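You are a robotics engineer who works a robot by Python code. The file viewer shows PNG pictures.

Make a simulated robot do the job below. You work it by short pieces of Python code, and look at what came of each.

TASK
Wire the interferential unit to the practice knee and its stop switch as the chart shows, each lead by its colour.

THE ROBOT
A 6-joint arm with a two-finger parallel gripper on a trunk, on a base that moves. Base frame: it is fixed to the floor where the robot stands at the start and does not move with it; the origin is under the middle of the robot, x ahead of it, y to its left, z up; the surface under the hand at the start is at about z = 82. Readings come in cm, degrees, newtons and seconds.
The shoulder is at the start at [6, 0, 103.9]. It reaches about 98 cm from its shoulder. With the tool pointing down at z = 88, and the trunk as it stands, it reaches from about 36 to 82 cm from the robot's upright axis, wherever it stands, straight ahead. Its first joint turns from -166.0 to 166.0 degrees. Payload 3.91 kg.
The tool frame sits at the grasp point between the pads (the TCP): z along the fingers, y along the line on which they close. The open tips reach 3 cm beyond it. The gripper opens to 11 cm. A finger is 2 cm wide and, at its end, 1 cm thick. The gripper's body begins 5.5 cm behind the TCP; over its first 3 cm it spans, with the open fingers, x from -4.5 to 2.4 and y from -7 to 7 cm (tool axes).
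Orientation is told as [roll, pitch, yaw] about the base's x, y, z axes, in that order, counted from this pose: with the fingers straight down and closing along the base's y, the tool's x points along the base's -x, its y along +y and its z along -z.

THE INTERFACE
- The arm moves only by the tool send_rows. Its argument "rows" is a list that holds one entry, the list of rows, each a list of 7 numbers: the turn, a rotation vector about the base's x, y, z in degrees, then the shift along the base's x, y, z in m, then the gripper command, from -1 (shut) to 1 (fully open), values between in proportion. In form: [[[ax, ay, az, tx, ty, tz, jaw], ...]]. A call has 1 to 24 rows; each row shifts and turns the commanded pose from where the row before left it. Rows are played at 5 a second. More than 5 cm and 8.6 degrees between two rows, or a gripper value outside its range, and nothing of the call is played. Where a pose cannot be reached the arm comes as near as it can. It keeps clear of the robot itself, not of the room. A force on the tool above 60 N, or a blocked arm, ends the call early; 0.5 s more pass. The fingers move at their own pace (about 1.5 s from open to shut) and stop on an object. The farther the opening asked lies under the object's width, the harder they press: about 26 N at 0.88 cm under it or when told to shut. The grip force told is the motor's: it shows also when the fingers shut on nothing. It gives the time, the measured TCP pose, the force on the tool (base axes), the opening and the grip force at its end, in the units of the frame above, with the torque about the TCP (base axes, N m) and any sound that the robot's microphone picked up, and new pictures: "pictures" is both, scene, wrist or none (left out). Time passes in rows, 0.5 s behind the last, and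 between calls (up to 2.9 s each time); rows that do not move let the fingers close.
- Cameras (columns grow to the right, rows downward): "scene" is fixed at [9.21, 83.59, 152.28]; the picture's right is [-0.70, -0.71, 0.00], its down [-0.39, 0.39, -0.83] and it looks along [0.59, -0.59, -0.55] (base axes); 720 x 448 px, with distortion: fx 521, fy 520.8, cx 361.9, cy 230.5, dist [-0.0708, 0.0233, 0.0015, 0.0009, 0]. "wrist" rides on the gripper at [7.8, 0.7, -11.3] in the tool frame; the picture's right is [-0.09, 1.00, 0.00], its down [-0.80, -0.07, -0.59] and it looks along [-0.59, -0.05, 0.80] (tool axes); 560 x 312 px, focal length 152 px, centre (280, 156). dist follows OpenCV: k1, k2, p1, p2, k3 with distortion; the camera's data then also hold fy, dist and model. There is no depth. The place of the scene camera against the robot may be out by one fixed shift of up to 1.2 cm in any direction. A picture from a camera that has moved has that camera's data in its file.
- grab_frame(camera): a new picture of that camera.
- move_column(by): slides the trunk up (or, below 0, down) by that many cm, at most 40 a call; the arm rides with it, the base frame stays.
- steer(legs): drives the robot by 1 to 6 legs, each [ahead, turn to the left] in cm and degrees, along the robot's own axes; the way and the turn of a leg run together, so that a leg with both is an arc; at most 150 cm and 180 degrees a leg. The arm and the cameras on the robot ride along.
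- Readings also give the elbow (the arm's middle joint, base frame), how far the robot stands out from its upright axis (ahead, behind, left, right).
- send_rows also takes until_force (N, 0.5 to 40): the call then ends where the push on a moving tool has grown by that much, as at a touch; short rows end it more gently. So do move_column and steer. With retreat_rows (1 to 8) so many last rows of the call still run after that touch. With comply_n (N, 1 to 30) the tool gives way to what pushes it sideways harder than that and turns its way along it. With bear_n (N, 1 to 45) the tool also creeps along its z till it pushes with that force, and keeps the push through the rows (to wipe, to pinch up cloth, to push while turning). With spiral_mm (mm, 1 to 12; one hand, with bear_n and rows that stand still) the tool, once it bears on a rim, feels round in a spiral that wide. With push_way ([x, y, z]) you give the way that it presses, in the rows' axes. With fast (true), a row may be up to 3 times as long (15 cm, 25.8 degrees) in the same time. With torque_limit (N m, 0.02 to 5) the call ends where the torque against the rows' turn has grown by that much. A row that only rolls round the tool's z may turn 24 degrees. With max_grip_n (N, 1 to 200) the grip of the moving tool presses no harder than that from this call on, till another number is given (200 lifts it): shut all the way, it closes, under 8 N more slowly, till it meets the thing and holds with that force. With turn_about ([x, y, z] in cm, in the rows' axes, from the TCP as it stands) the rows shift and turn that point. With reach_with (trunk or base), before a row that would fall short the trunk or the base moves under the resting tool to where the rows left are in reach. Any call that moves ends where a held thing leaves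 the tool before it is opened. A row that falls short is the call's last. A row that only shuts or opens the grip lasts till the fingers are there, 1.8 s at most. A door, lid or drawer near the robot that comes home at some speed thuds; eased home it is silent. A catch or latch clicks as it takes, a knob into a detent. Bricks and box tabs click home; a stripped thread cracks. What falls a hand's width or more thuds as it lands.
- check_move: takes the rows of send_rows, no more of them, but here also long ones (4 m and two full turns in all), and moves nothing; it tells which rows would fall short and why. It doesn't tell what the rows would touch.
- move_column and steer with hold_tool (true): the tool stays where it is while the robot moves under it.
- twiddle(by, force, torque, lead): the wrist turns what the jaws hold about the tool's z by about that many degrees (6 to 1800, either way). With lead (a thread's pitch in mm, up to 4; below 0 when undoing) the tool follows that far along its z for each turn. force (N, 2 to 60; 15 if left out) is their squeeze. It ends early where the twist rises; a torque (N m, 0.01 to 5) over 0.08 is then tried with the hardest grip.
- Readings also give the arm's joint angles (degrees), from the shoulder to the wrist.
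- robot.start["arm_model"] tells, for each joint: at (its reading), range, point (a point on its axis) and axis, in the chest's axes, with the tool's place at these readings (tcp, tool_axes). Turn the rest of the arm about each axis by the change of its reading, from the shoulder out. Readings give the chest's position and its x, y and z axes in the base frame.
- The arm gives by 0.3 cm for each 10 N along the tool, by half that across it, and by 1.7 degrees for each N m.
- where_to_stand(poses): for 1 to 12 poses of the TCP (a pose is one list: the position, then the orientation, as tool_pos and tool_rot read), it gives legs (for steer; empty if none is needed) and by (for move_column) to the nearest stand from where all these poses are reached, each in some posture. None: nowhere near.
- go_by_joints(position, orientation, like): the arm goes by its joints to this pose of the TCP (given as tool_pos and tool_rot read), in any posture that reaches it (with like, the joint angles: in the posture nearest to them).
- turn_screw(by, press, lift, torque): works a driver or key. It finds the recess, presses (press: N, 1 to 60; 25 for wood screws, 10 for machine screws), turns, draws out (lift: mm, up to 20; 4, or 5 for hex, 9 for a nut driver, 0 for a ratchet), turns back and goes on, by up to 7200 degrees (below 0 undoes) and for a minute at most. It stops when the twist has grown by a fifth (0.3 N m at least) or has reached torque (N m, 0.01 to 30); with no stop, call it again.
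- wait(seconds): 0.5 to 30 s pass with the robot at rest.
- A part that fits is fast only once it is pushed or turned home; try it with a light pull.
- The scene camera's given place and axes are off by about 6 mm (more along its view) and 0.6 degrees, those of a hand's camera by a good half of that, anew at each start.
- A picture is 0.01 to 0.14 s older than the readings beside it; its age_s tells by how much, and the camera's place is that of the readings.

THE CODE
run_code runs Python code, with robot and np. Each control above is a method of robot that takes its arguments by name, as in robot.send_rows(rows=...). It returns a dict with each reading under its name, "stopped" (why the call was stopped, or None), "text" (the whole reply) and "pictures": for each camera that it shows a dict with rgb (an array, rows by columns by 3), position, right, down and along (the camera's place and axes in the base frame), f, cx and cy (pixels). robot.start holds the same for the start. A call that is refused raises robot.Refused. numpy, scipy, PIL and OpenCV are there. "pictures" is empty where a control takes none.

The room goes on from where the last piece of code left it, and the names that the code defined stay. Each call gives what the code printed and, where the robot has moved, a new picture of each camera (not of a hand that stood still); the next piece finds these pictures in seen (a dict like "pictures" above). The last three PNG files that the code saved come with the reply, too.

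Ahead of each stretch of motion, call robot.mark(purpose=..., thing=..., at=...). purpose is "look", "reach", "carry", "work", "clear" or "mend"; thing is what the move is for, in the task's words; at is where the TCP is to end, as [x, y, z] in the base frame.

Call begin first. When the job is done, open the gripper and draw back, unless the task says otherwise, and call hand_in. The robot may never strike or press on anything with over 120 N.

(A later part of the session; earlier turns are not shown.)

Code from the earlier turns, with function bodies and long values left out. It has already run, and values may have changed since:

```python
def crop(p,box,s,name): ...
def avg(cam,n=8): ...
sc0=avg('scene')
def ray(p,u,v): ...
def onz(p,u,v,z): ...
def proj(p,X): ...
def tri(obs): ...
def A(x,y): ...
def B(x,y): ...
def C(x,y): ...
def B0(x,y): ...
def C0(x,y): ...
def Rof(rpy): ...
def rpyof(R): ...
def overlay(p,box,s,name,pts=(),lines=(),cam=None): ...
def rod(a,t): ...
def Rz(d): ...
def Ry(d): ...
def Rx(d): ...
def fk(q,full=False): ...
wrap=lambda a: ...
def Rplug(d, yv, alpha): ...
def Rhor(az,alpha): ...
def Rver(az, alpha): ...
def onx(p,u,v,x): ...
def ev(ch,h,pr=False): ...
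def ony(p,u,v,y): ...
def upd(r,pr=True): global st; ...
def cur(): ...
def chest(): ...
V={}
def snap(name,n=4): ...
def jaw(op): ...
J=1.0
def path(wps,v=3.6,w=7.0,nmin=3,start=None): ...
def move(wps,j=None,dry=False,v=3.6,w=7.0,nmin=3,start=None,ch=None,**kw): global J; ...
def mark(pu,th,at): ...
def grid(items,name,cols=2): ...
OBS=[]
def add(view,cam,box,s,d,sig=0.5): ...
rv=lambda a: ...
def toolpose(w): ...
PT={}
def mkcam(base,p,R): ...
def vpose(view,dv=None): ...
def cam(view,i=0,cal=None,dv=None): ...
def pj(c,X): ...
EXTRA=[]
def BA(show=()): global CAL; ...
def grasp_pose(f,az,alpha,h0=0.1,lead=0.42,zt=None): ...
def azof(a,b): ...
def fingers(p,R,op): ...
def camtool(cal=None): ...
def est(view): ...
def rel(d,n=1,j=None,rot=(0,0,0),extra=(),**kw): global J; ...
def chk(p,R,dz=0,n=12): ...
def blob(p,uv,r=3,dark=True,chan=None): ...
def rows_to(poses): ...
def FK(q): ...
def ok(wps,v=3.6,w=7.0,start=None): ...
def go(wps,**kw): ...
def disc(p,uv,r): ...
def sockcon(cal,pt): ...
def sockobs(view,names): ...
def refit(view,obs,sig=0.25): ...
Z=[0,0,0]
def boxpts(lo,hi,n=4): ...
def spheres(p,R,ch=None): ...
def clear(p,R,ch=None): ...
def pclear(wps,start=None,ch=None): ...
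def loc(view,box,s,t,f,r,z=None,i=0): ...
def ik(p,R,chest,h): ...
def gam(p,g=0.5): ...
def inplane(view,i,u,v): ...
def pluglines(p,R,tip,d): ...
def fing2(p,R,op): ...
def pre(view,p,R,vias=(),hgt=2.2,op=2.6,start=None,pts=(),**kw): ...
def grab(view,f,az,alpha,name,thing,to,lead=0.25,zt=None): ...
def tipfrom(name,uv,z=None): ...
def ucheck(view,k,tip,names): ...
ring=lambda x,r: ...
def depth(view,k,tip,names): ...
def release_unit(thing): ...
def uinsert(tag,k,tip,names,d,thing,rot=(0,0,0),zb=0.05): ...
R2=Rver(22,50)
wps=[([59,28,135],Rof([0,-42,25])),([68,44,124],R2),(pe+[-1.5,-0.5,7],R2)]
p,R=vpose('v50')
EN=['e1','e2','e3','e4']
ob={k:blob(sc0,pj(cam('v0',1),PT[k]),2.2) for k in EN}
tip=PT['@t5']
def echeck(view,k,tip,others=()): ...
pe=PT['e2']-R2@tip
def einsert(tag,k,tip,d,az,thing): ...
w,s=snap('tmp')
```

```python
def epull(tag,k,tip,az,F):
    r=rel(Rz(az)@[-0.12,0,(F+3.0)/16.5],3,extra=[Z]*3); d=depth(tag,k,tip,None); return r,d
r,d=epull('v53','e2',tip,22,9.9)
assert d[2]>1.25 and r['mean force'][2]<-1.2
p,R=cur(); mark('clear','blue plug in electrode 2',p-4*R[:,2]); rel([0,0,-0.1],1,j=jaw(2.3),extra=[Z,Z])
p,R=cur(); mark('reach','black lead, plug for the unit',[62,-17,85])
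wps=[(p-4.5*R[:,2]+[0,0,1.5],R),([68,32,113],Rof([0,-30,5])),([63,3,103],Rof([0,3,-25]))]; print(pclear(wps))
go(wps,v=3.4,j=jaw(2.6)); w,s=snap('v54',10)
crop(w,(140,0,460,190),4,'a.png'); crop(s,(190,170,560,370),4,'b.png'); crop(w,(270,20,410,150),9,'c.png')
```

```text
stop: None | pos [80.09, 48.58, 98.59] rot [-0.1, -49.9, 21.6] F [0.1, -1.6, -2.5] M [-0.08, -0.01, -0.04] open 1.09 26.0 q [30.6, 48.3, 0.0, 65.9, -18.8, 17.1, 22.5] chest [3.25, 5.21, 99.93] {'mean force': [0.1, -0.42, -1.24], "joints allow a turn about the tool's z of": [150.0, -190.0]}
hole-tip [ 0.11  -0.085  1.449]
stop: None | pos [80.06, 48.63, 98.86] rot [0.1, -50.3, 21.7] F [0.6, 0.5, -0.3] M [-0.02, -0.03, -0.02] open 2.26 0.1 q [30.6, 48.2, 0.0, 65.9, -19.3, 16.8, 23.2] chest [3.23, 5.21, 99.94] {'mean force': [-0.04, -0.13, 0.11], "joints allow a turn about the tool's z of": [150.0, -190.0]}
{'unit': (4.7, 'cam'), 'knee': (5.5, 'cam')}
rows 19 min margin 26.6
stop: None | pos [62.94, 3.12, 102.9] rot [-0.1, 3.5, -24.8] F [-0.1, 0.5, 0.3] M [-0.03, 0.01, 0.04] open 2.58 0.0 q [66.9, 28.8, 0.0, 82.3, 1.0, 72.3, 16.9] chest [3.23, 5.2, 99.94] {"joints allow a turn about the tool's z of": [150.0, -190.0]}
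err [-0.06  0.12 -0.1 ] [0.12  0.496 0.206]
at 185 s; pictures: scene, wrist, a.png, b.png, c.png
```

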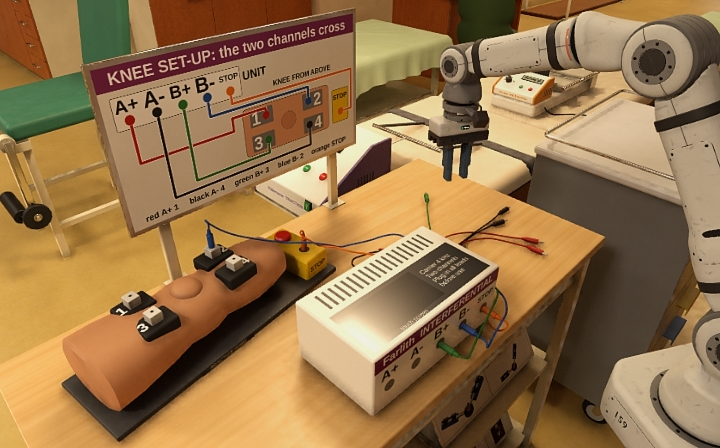

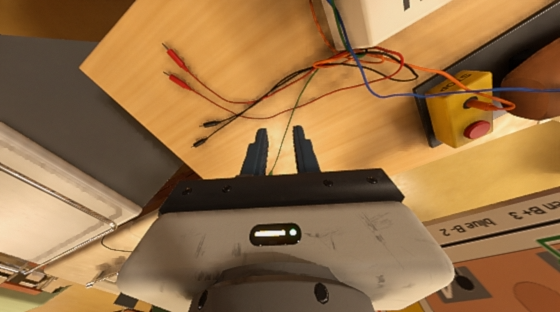

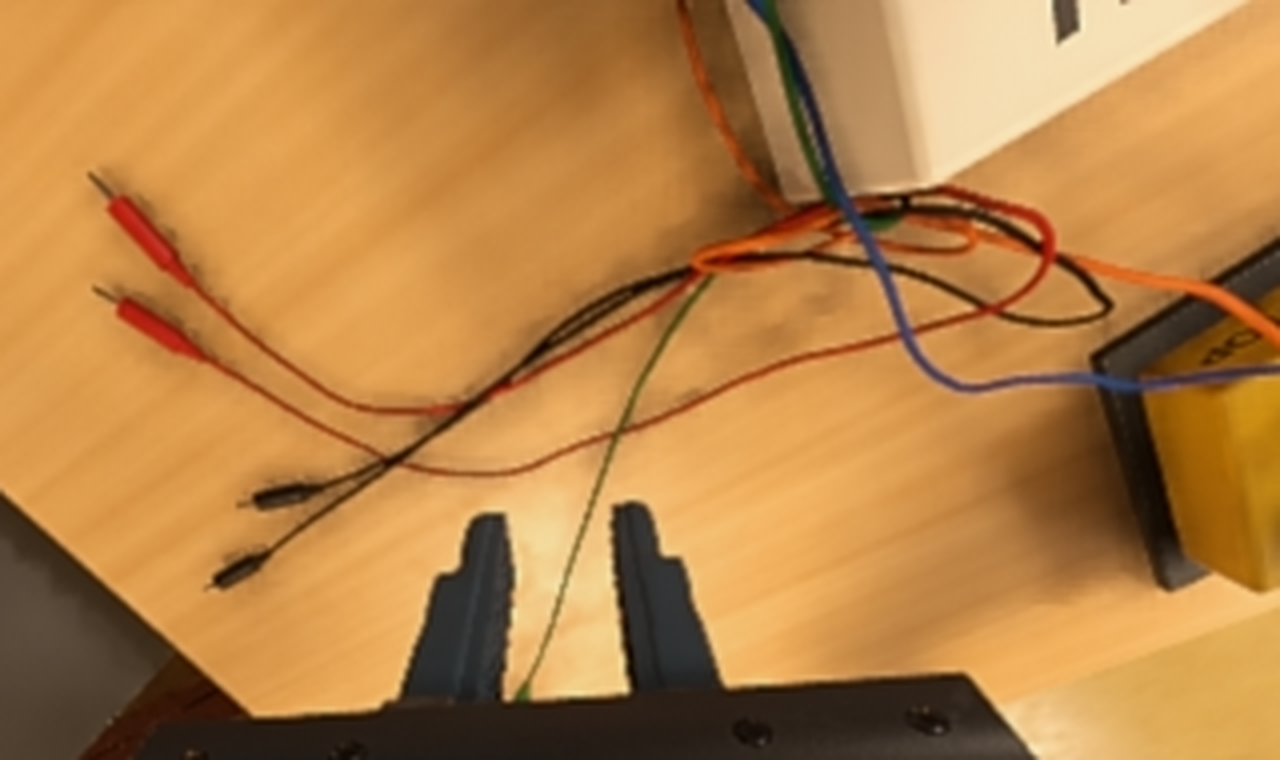

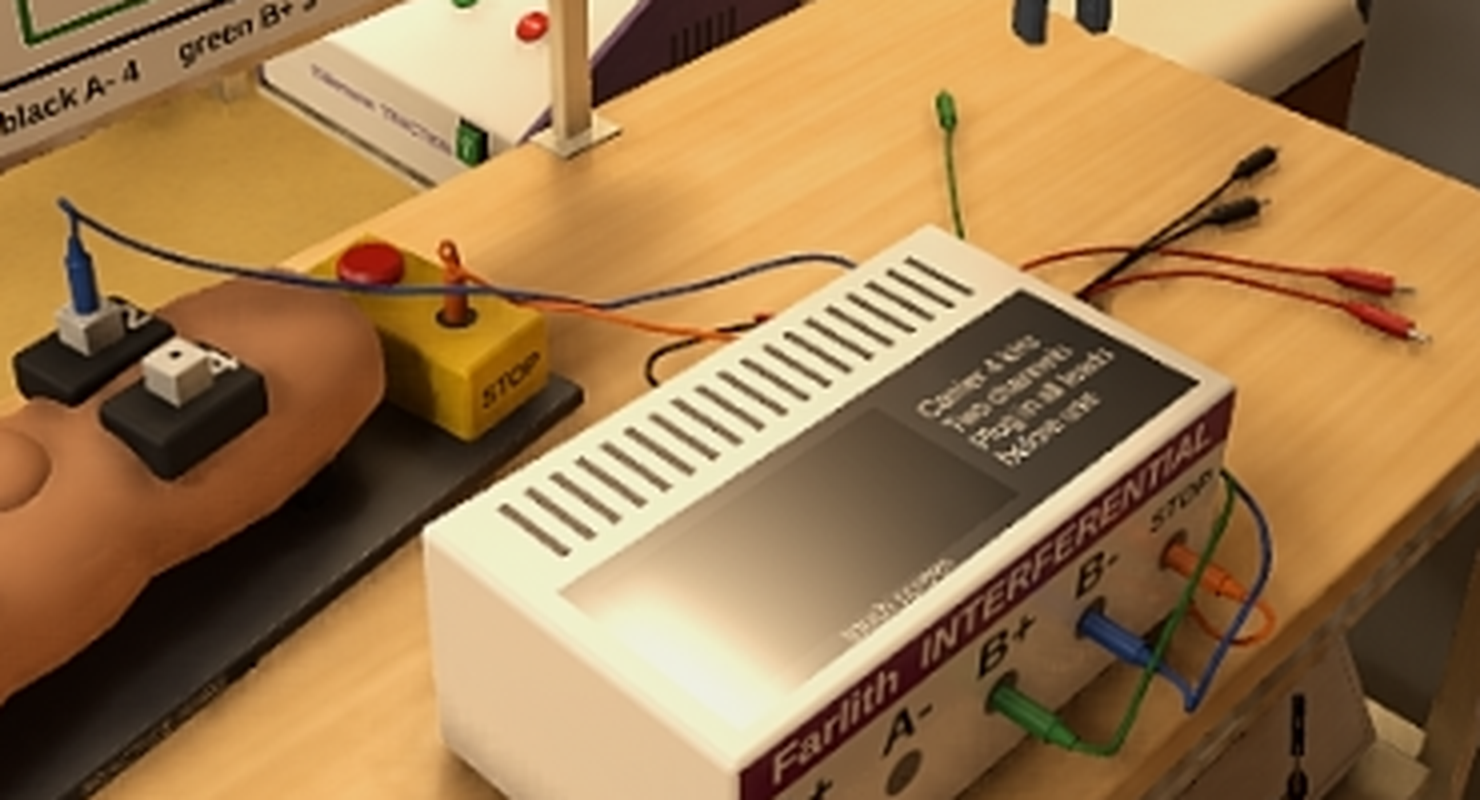

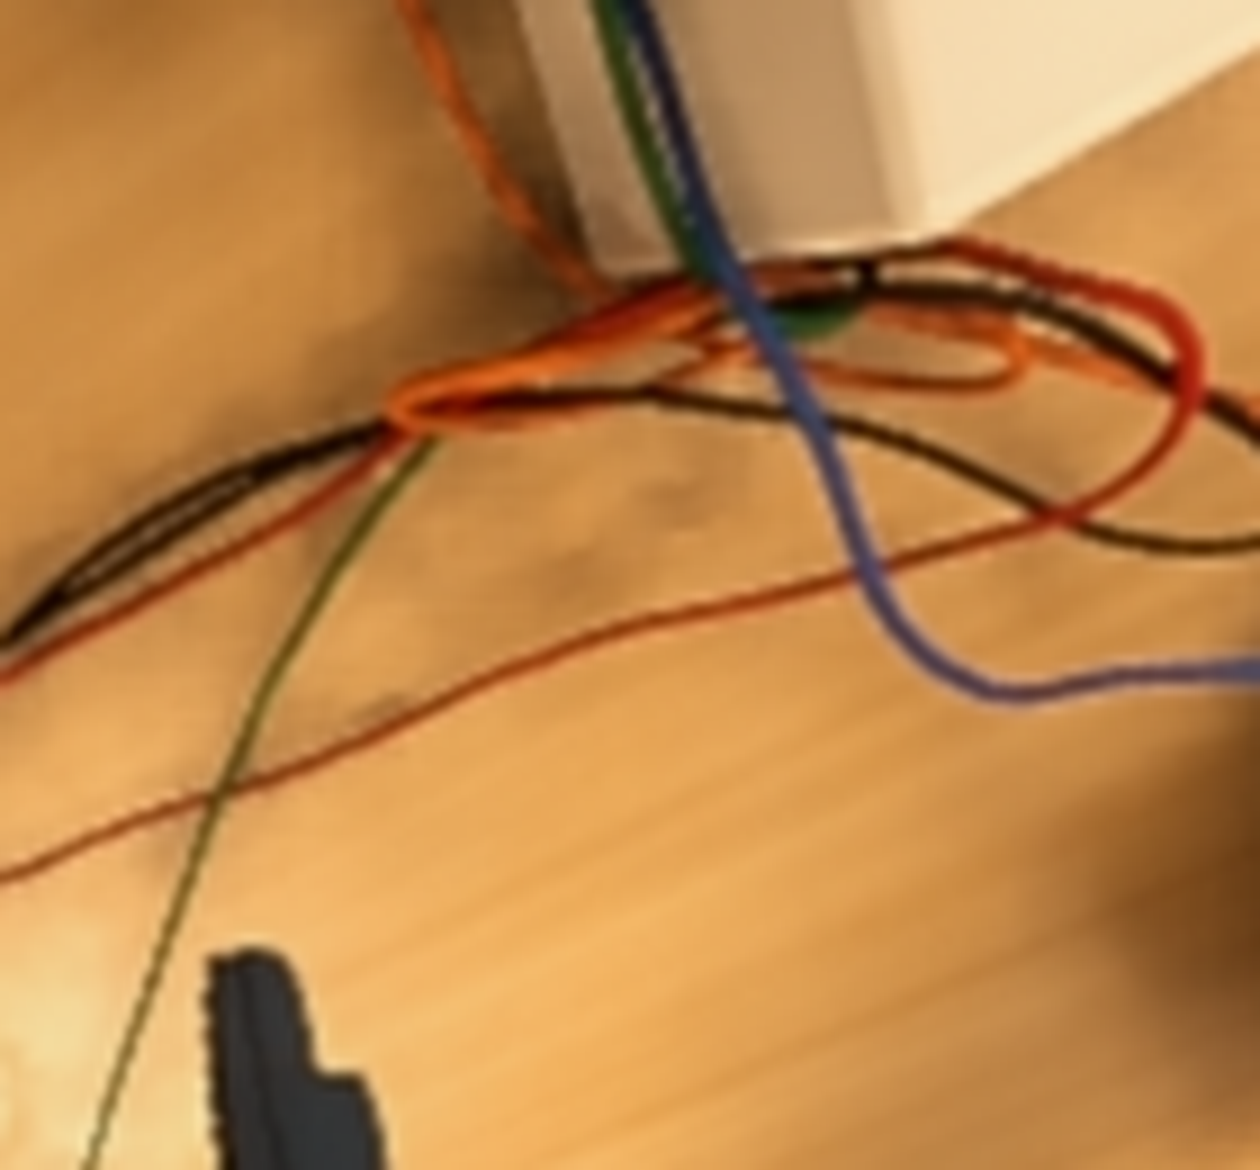

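```python
t,f,r_,az=loc('v54',(140,0),4,(203,590),(214,584),(268,553))
p,R=grasp_pose(f,az,47,h0=0,lead=0.2); print(clear(p,R),ik(p,R,*chest()))
for a in (20,30,45): R4=Rver(a,47); print(a,clear(PT['e4']-R4@tip-[0,0,1.4],R4),ik(PT['e4']-R4@tip,R4,*chest()))
mark('reach','black lead, plug for electrode 4',p)
pre('v55',p,R,start=est('v54'),pts=[t,f,r_],v=3)
```

```text
t,f,r [ 61.775 -21.766  82.57 ] [ 61.811 -20.852  82.57 ] [ 61.904 -16.454  82.57 ] az -91.38559145868523 len 0.9146035155439359 5.3129553186131435
{'table': (4.1, 'body')} (array([ 73.807,  44.936,  94.763, -61.78 ,  48.973, -56.685]), np.float64(52.236713067892865))
20 {'unit': (3.6, 'cam')} (array([ 28.619,  39.835,  78.233, -27.62 ,  17.325,  34.01 ]), np.float64(38.4961766524176))
30 {'unit': (3.6, 'cam')} (array([31.355, 39.495, 78.855,  5.343, 14.727, -6.434]), np.float64(39.19310242780159))
45 {'unit': (4.2, 'cam')} (array([ 35.365,  40.773,  76.513,  41.656,  23.073, -53.87 ]), np.float64(36.599510543683635))
{}
rows 19 min margin 39.0
stop: None | pos [62.03, -17.84, 87.12] rot [0.2, 42.9, 88.6] F [0.0, 0.3, 0.5] M [-0.05, 0.03, 0.0] open 2.58 0.1 q [73.5, 42.8, 0.0, 94.3, -59.5, 50.5, -59.8] chest [3.23, 5.19, 99.93] {"joints allow a turn about the tool's z of": [230.0, -110.0]}
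err [0.147 0.035 0.074] [ 0.104  0.144 -0.151]
at 189 s; pictures: scene, wrist, a.png
```

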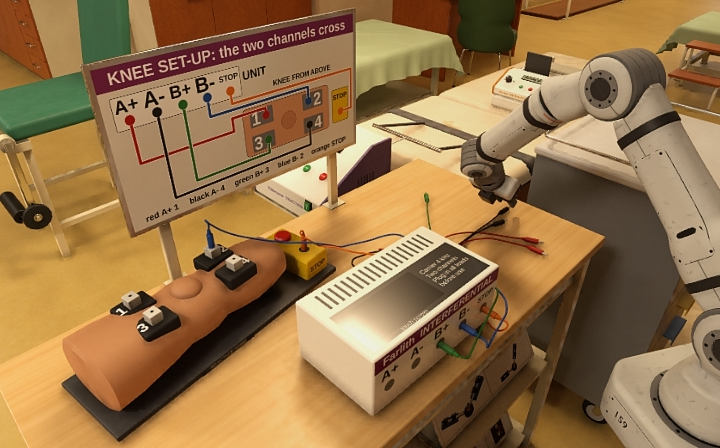

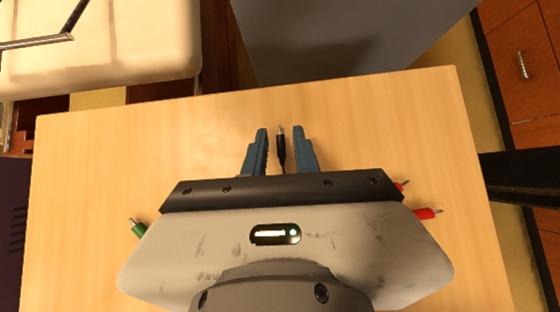

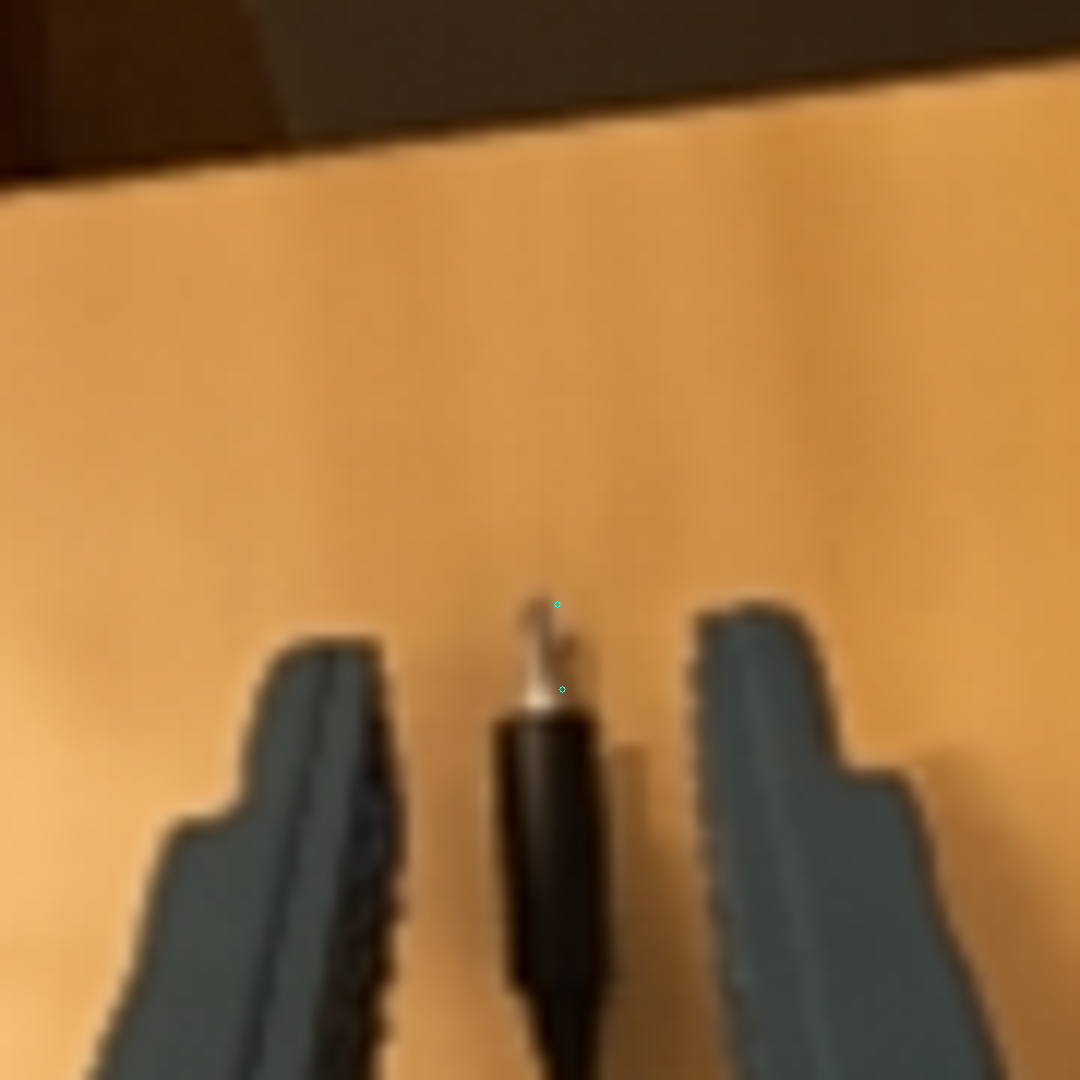

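```python
t,f,r_,az=loc('v55',(235,75),12,(540,592),(546,714),(562,988))
grab('v55',f,az,48,'g6','black lead, plug for electrode 4',PT['e4']+[-2,-1,3],lead=0.2)
```

```text
t,f,r [ 61.942 -21.913  82.57 ] [ 61.999 -20.609  82.57 ] [ 62.097 -17.749  82.57 ] az -92.13449097157098 len 1.3053311084508197 4.167408816115171
rows 4 min margin 52.7
stop: None | pos [62.24, -17.67, 85.3] rot [-0.1, 42.1, 87.9] F [-0.7, -0.6, 0.3] M [0.01, 0.0, 0.02] open 2.58 0.1 q [73.5, 44.7, 0.0, 93.7, -59.3, 49.5, -58.5] chest [3.22, 5.18, 99.94] {"joints allow a turn about the tool's z of": [230.0, -110.0]}
err [ 0.131 -0.009  0.081] [-0.103 -0.071  0.101]
stop: None | pos [62.15, -17.73, 84.82] rot [-0.1, 42.0, 87.8] F [1.0, 0.1, 0.2] M [-0.03, -0.01, 0.01] open 2.58 0.1 q [73.5, 45.1, 0.0, 93.7, -59.6, 49.3, -58.1] chest [3.21, 5.19, 99.93] {"joints allow a turn about the tool's z of": [230.0, -110.0], 'a touch in row 6; it went on from row 8': ''}
aim [ 62.109 -17.661  84.869]
stop: None | pos [62.15, -17.72, 84.82] rot [-0.1, 42.0, 87.9] F [0.0, 0.0, 0.1] M [0.04, 0.02, -0.03] open 1.09 26.4 q [73.5, 45.1, 0.0, 93.6, -59.5, 49.4, -58.1] chest [3.21, 5.19, 99.93] {'mean force': [-0.29, 0.34, 0.87], "joints allow a turn about the tool's z of": [230.0, -110.0]}
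stop: None | pos [62.28, -17.78, 86.23] rot [-0.1, 42.0, 87.8] F [0.8, 0.0, 0.5] M [0.0, -0.01, 0.01] open 1.08 25.8 q [73.5, 43.7, 0.0, 93.6, -58.5, 50.1, -59.7] chest [3.22, 5.18, 99.93] {"joints allow a turn about the tool's z of": [230.0, -110.0]}
scene box (np.int64(478), np.int64(178), np.int64(538), np.int64(228))
at 195 s; pictures: scene, wrist, a.png, b.png
```

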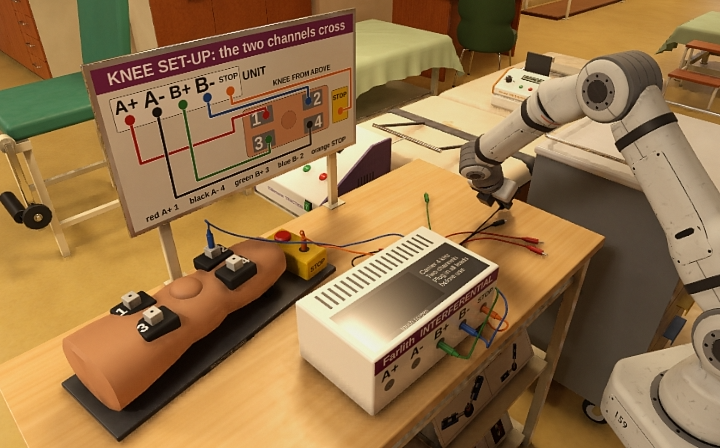

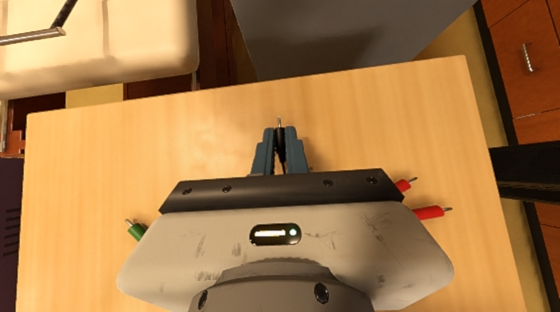

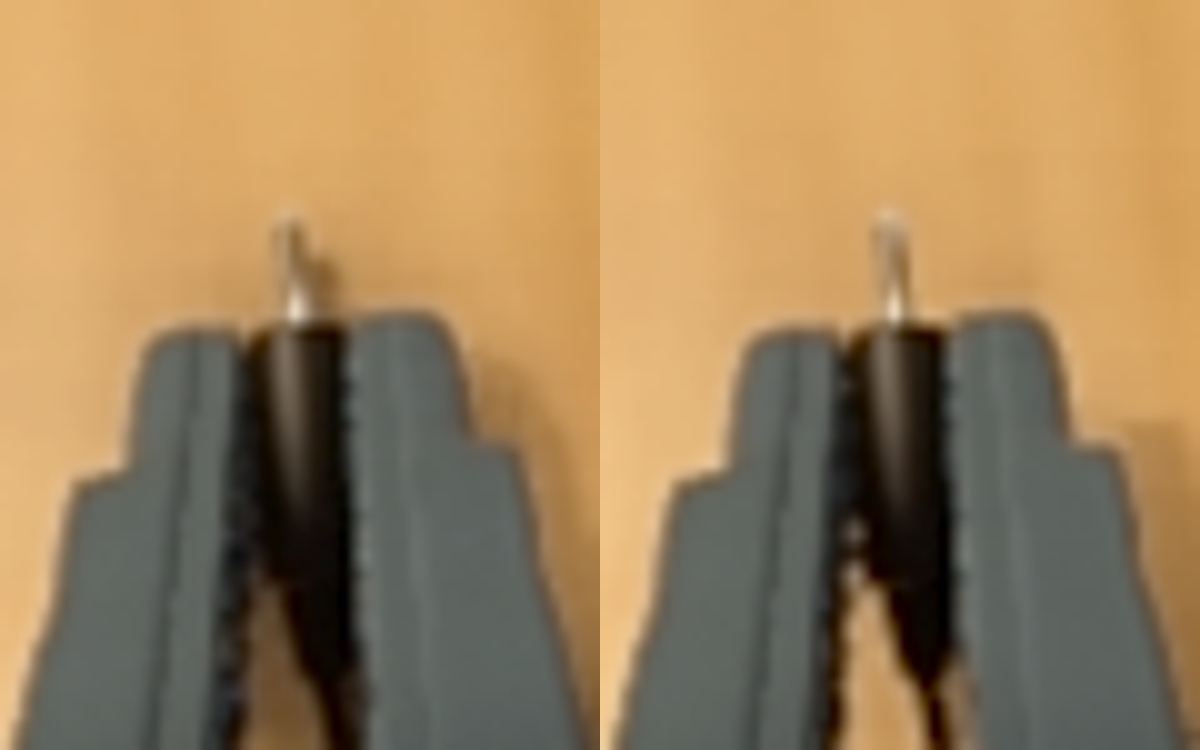

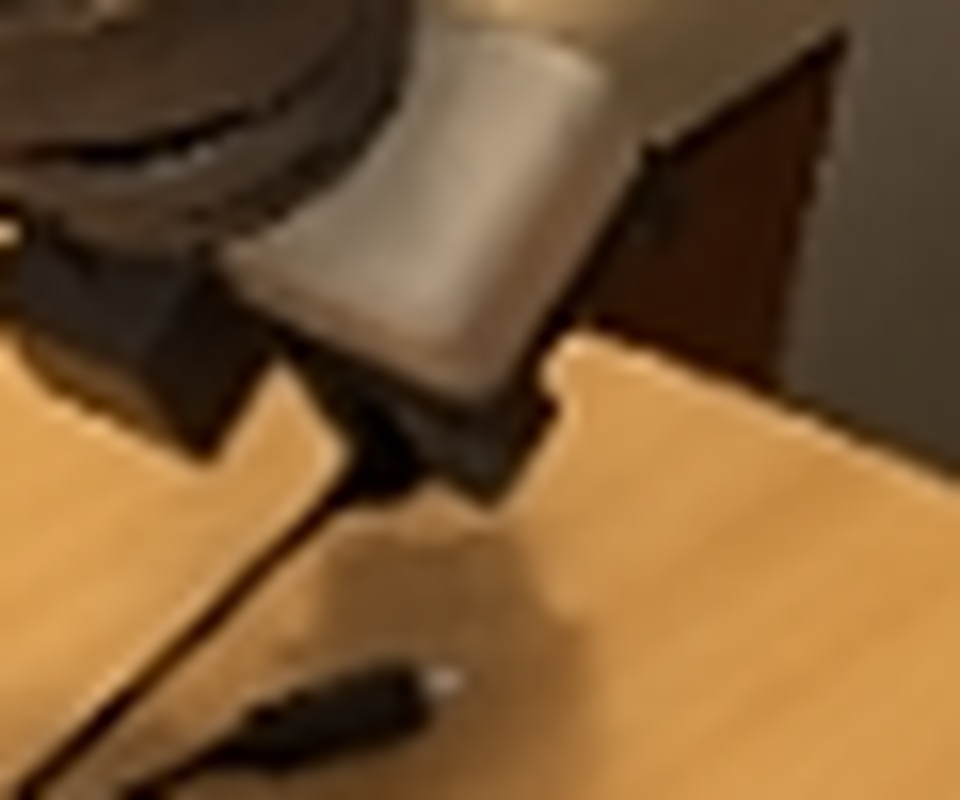

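```python
tip=tipfrom('g6',(278.9,116.0)); fT=tipfrom('g6',(279.8,127.7)); dT=np.array([np.sin(np.radians(48)),0,np.cos(np.radians(48))]); print('lead',(fT-[1,0,3])@dT)
go([([64,-20,97],Rof([0,30,86])),([65,-19,110],Rof([0,12,80]))],v=1.8,w=4,start=est('g6b')); w,s=snap('v56',4)
crop(s,(290,80,580,290),5,'b.png')
```

```text
tip [ 1.6   -0.051  4.469]
tip [ 0.62  -0.039  3.587]
lead 0.11011802559287993
rows 16 min margin 18.4
stop: None | pos [64.88, -19.0, 110.08] rot [-0.3, 12.1, 79.7] F [-0.1, 0.5, 0.2] M [0.02, 0.0, -0.01] open 1.08 26.3 q [82.1, 37.5, 0.0, 57.1, -11.9, 82.8, -101.2] chest [3.22, 5.18, 99.94] {"joints allow a turn about the tool's z of": [270.0, -70.0]}
err [-0.12  0.    0.08] [-0.15  -0.271 -0.237]
at 198 s; pictures: scene, wrist, b.png
```

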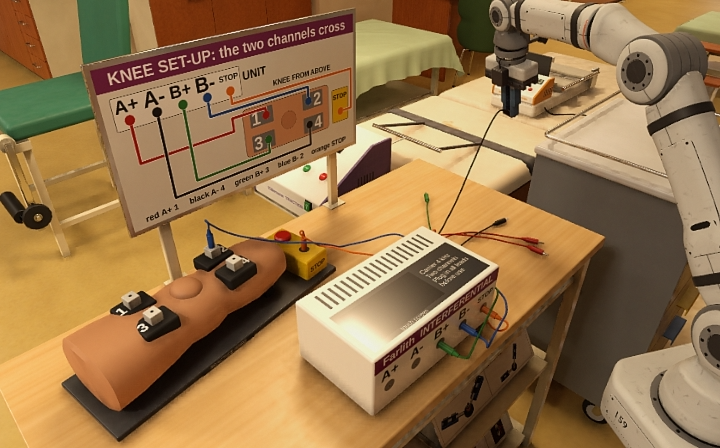

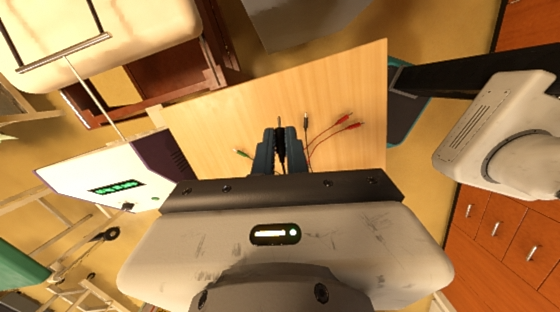

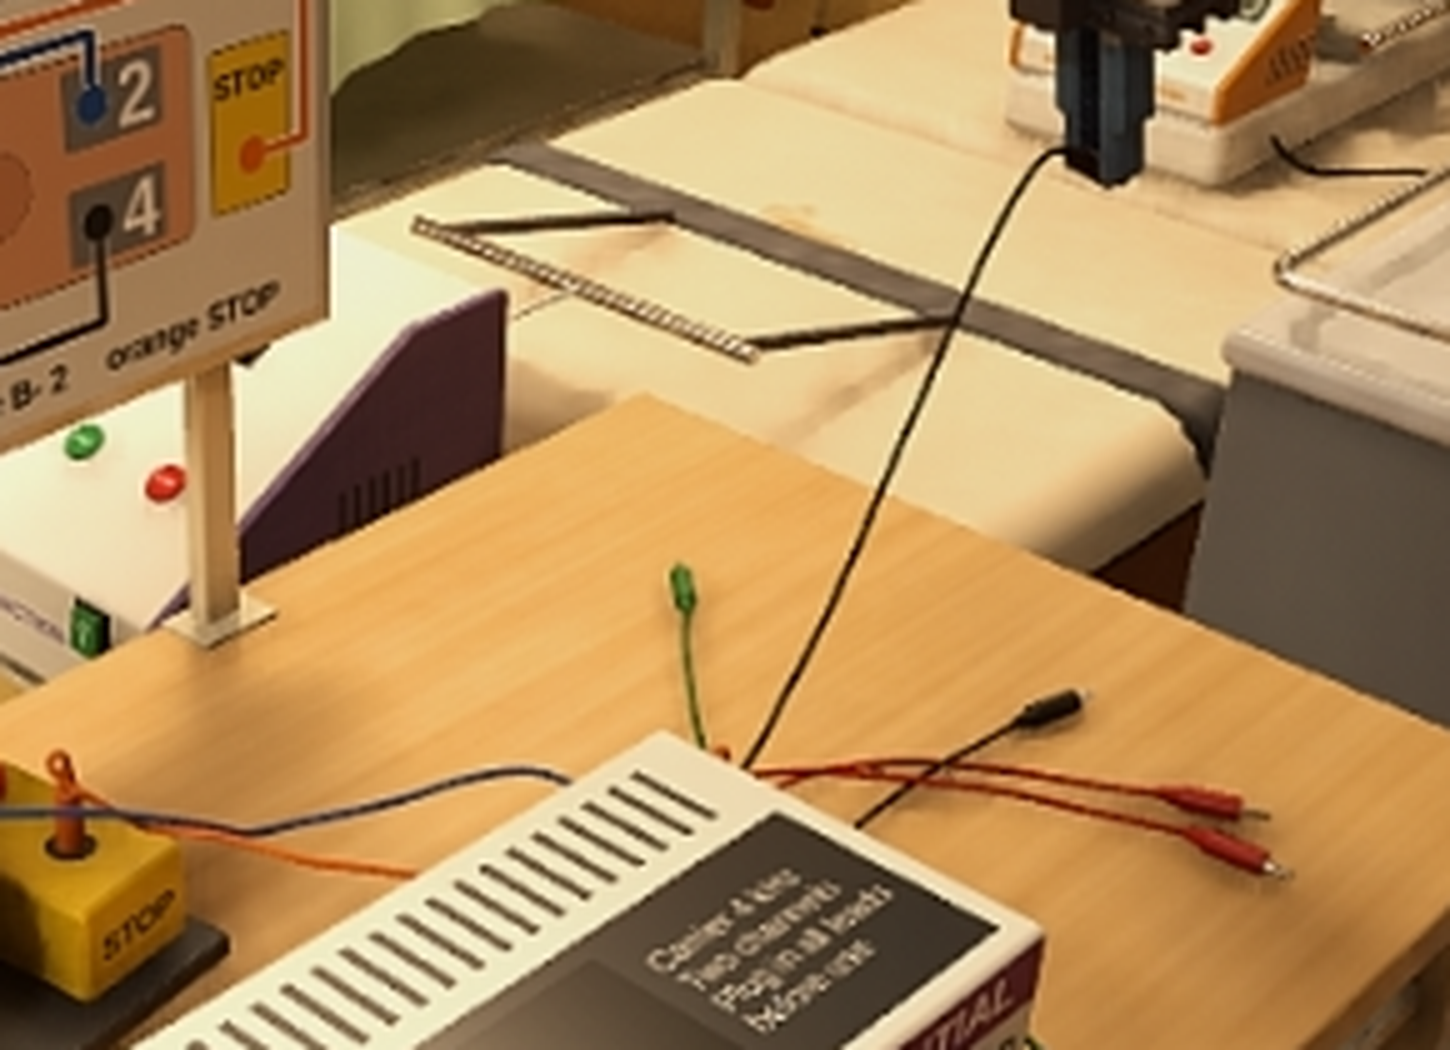

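```python
wps=[([62,-16,119],Rof([0,-8,66])),([60,2,128],Rof([0,-25,42]))]
go(wps,v=1.9,w=5); w,s=snap('v57',6)
crop(s,(280,0,580,380),3,'b.png'); crop(w,(180,0,460,170),5,'a.png')
```

```text
rows 18 min margin 12.5
stop: None | pos [60.06, 2.03, 128.12] rot [-0.2, -25.2, 42.2] F [-0.8, 1.1, 0.2] M [0.0, 0.03, 0.01] open 1.08 26.0 q [75.8, 14.0, 0.0, 68.1, 21.3, 84.6, -58.2] chest [3.21, 5.19, 99.93] {"joints allow a turn about the tool's z of": [230.0, -110.0]}
err [0.06 0.03 0.12] [-0.    -0.27   0.115]
at 202 s; pictures: scene, wrist, b.png, a.png
```

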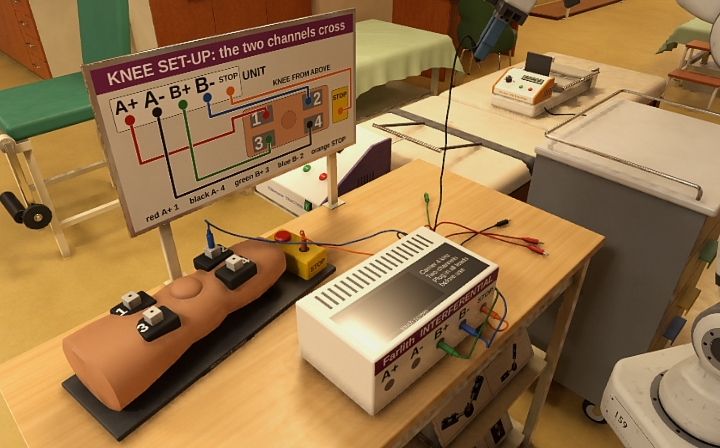

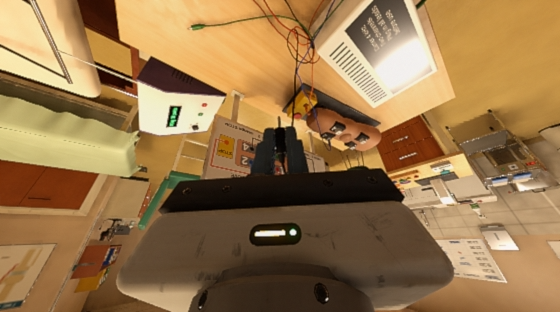

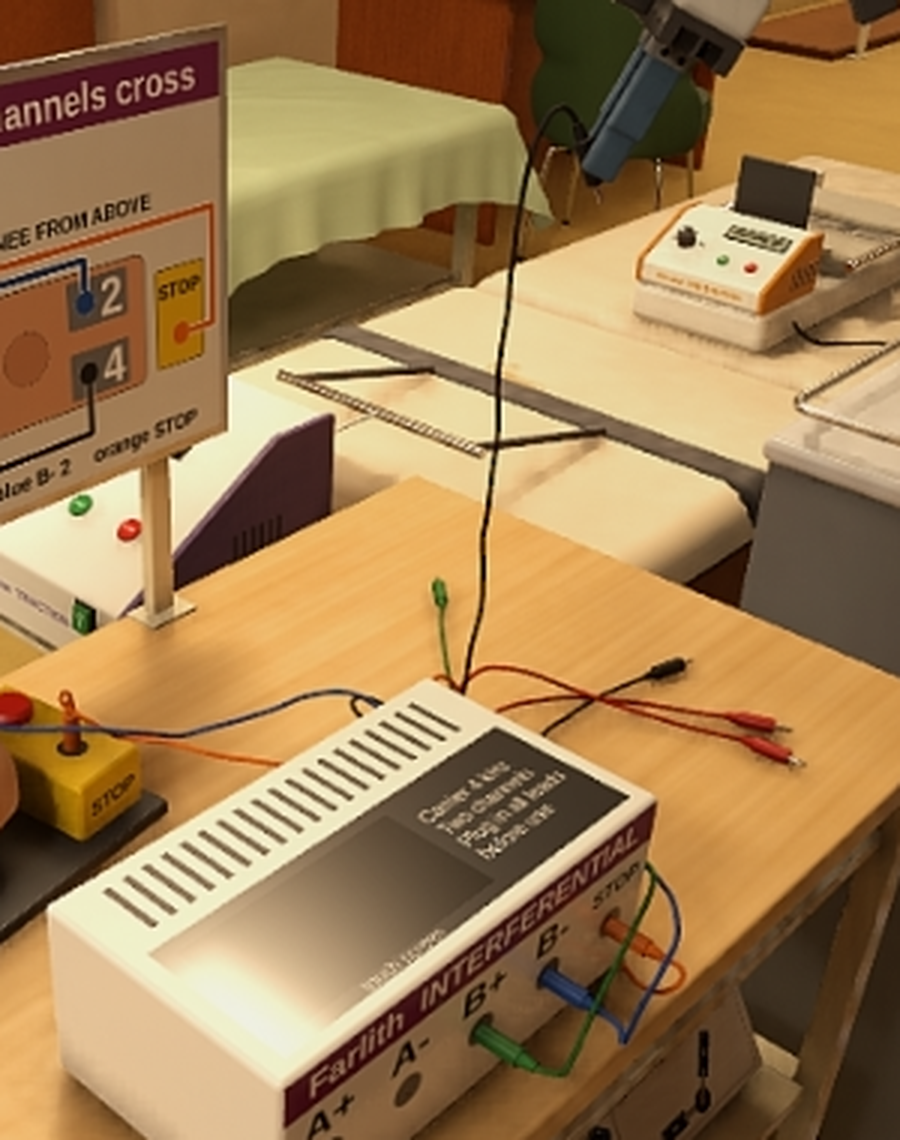

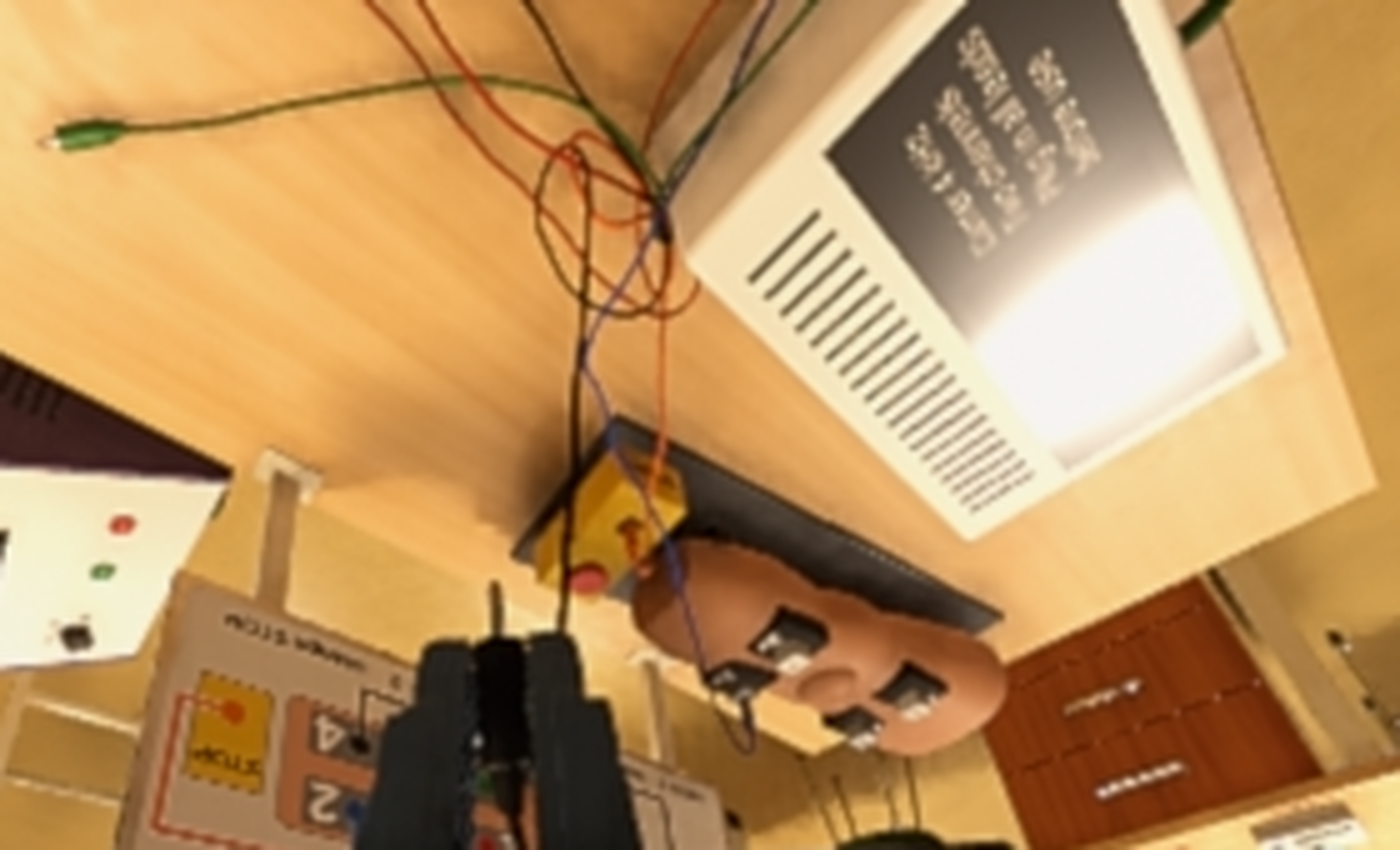

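```python
R4=Rver(22,48); tip=np.array([1.6,-0.03,4.49]); pe=PT['e4']-R4@tip
wps=[([63,24,125],Rof([0,-40,24])),([70,42,112],R4),(pe+[-0.3,-0.2,3.5],R4),(pe+[0,0,0.8],R4)]; print(pclear(wps))
go(wps,v=2.5,w=5,start=est('v57')); d=echeck('v58','e4',tip)
```

```text
{'unit': (5.2, 'cam')}
rows 26 min margin 28.2
stop: None | pos [74.44, 47.85, 100.63] rot [0.2, -47.8, 22.0] F [-0.2, 0.8, -0.3] M [-0.01, -0.01, 0.03] open 1.08 26.0 q [28.9, 39.4, 0.0, 78.5, -23.0, 15.6, 27.9] chest [3.23, 5.2, 99.94] {"joints allow a turn about the tool's z of": [140.0, -200.0]}
err [ 0.032  0.098 -0.095] [0.049 0.236 0.148]
{'e4': array([0.3  , 0.109])}
hole-tip [ 0.    -0.112 -0.691] [  0.275 -47.895  21.938]
(np.int64(206), np.int64(224), np.int64(262), np.int64(274))
at 209 s; pictures: scene, wrist, a.png, b.png
```

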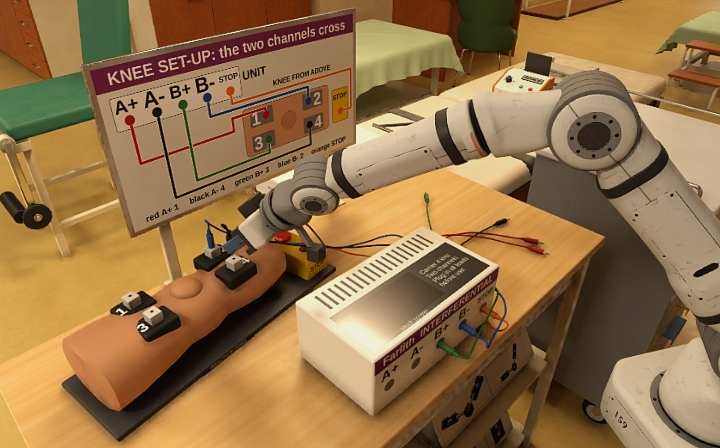

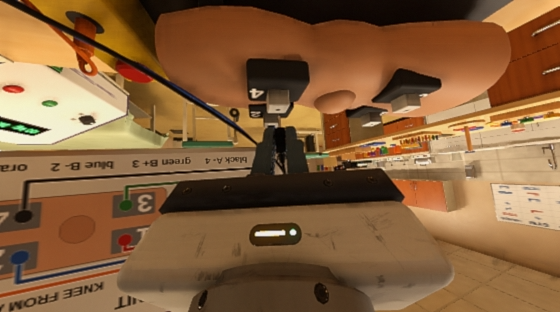

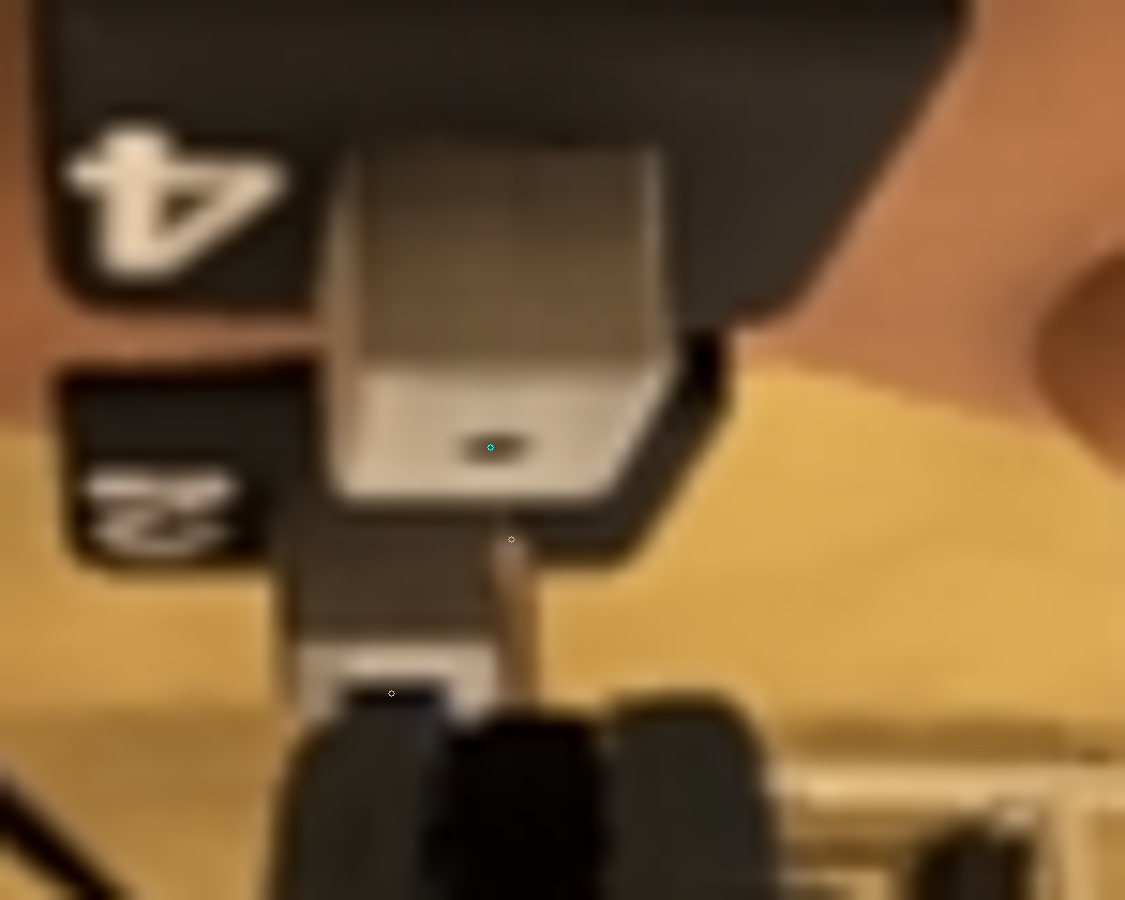

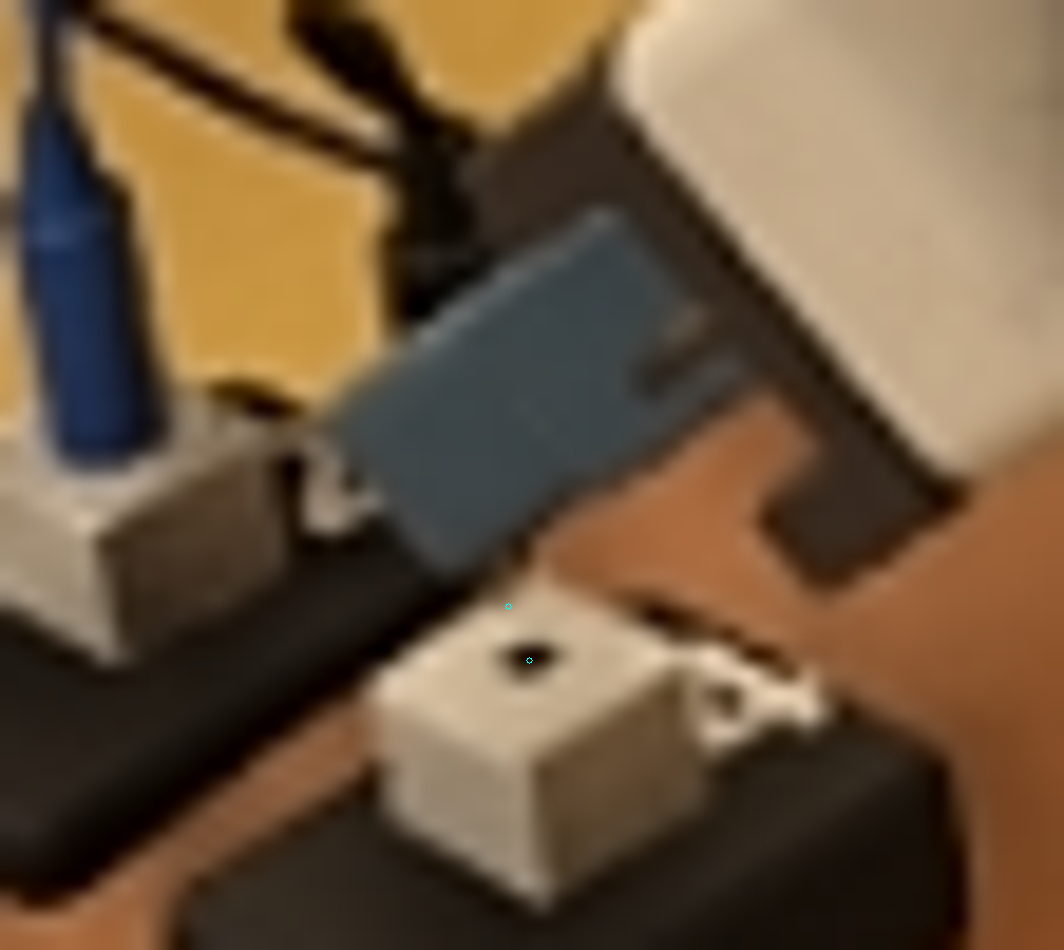

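```python
d,done=einsert('v59','e4',tip,np.array([-0.06,-0.1,-0.68]),22,'black plug into electrode 4')
w,s=snap('tmp'); grid([(gam(V['v58'][0],.7),(250,95,310,165),10),(gam(w,.7),(250,95,310,165),10)],'a.png')
```

```text
stop: stopped in row 17: the force on the tool changed by as much as was asked; the commanded pose now lies on the row's line, as far along as the tool got | pos [74.43, 47.73, 99.14] rot [0.4, -48.5, 21.9] F [-0.9, -0.6, 0.2] M [0.02, -0.02, 0.0] open 1.08 25.7 q [29.0, 40.1, 0.0, 80.1, -27.7, 13.0, 32.8] chest [3.22, 5.2, 99.93] {"joints allow a turn about the tool's z of": [140.0, -200.0], 'stopped in row 17': "the force on the tool changed by as much as was asked; the commanded pose now lies on the row's line, as far along as the tool got"}
hole-tip [0.103 0.032 0.81 ]
stop: None | pos [74.33, 47.7, 98.51] rot [0.1, -48.4, 22.0] F [-3.1, -0.3, 10.9] M [-0.01, -0.07, -0.01] open 1.08 26.2 q [28.9, 40.7, 0.0, 80.2, -29.1, 12.6, 34.0] chest [2.95, 5.02, 99.83] {'mean force': [-2.77, -0.59, 10.52], "joints allow a turn about the tool's z of": [140.0, -210.0], 'heard': 'snap'}
hole-tip [0.11  0.066 1.377]
at 215 s; pictures: scene, wrist, a.png
```

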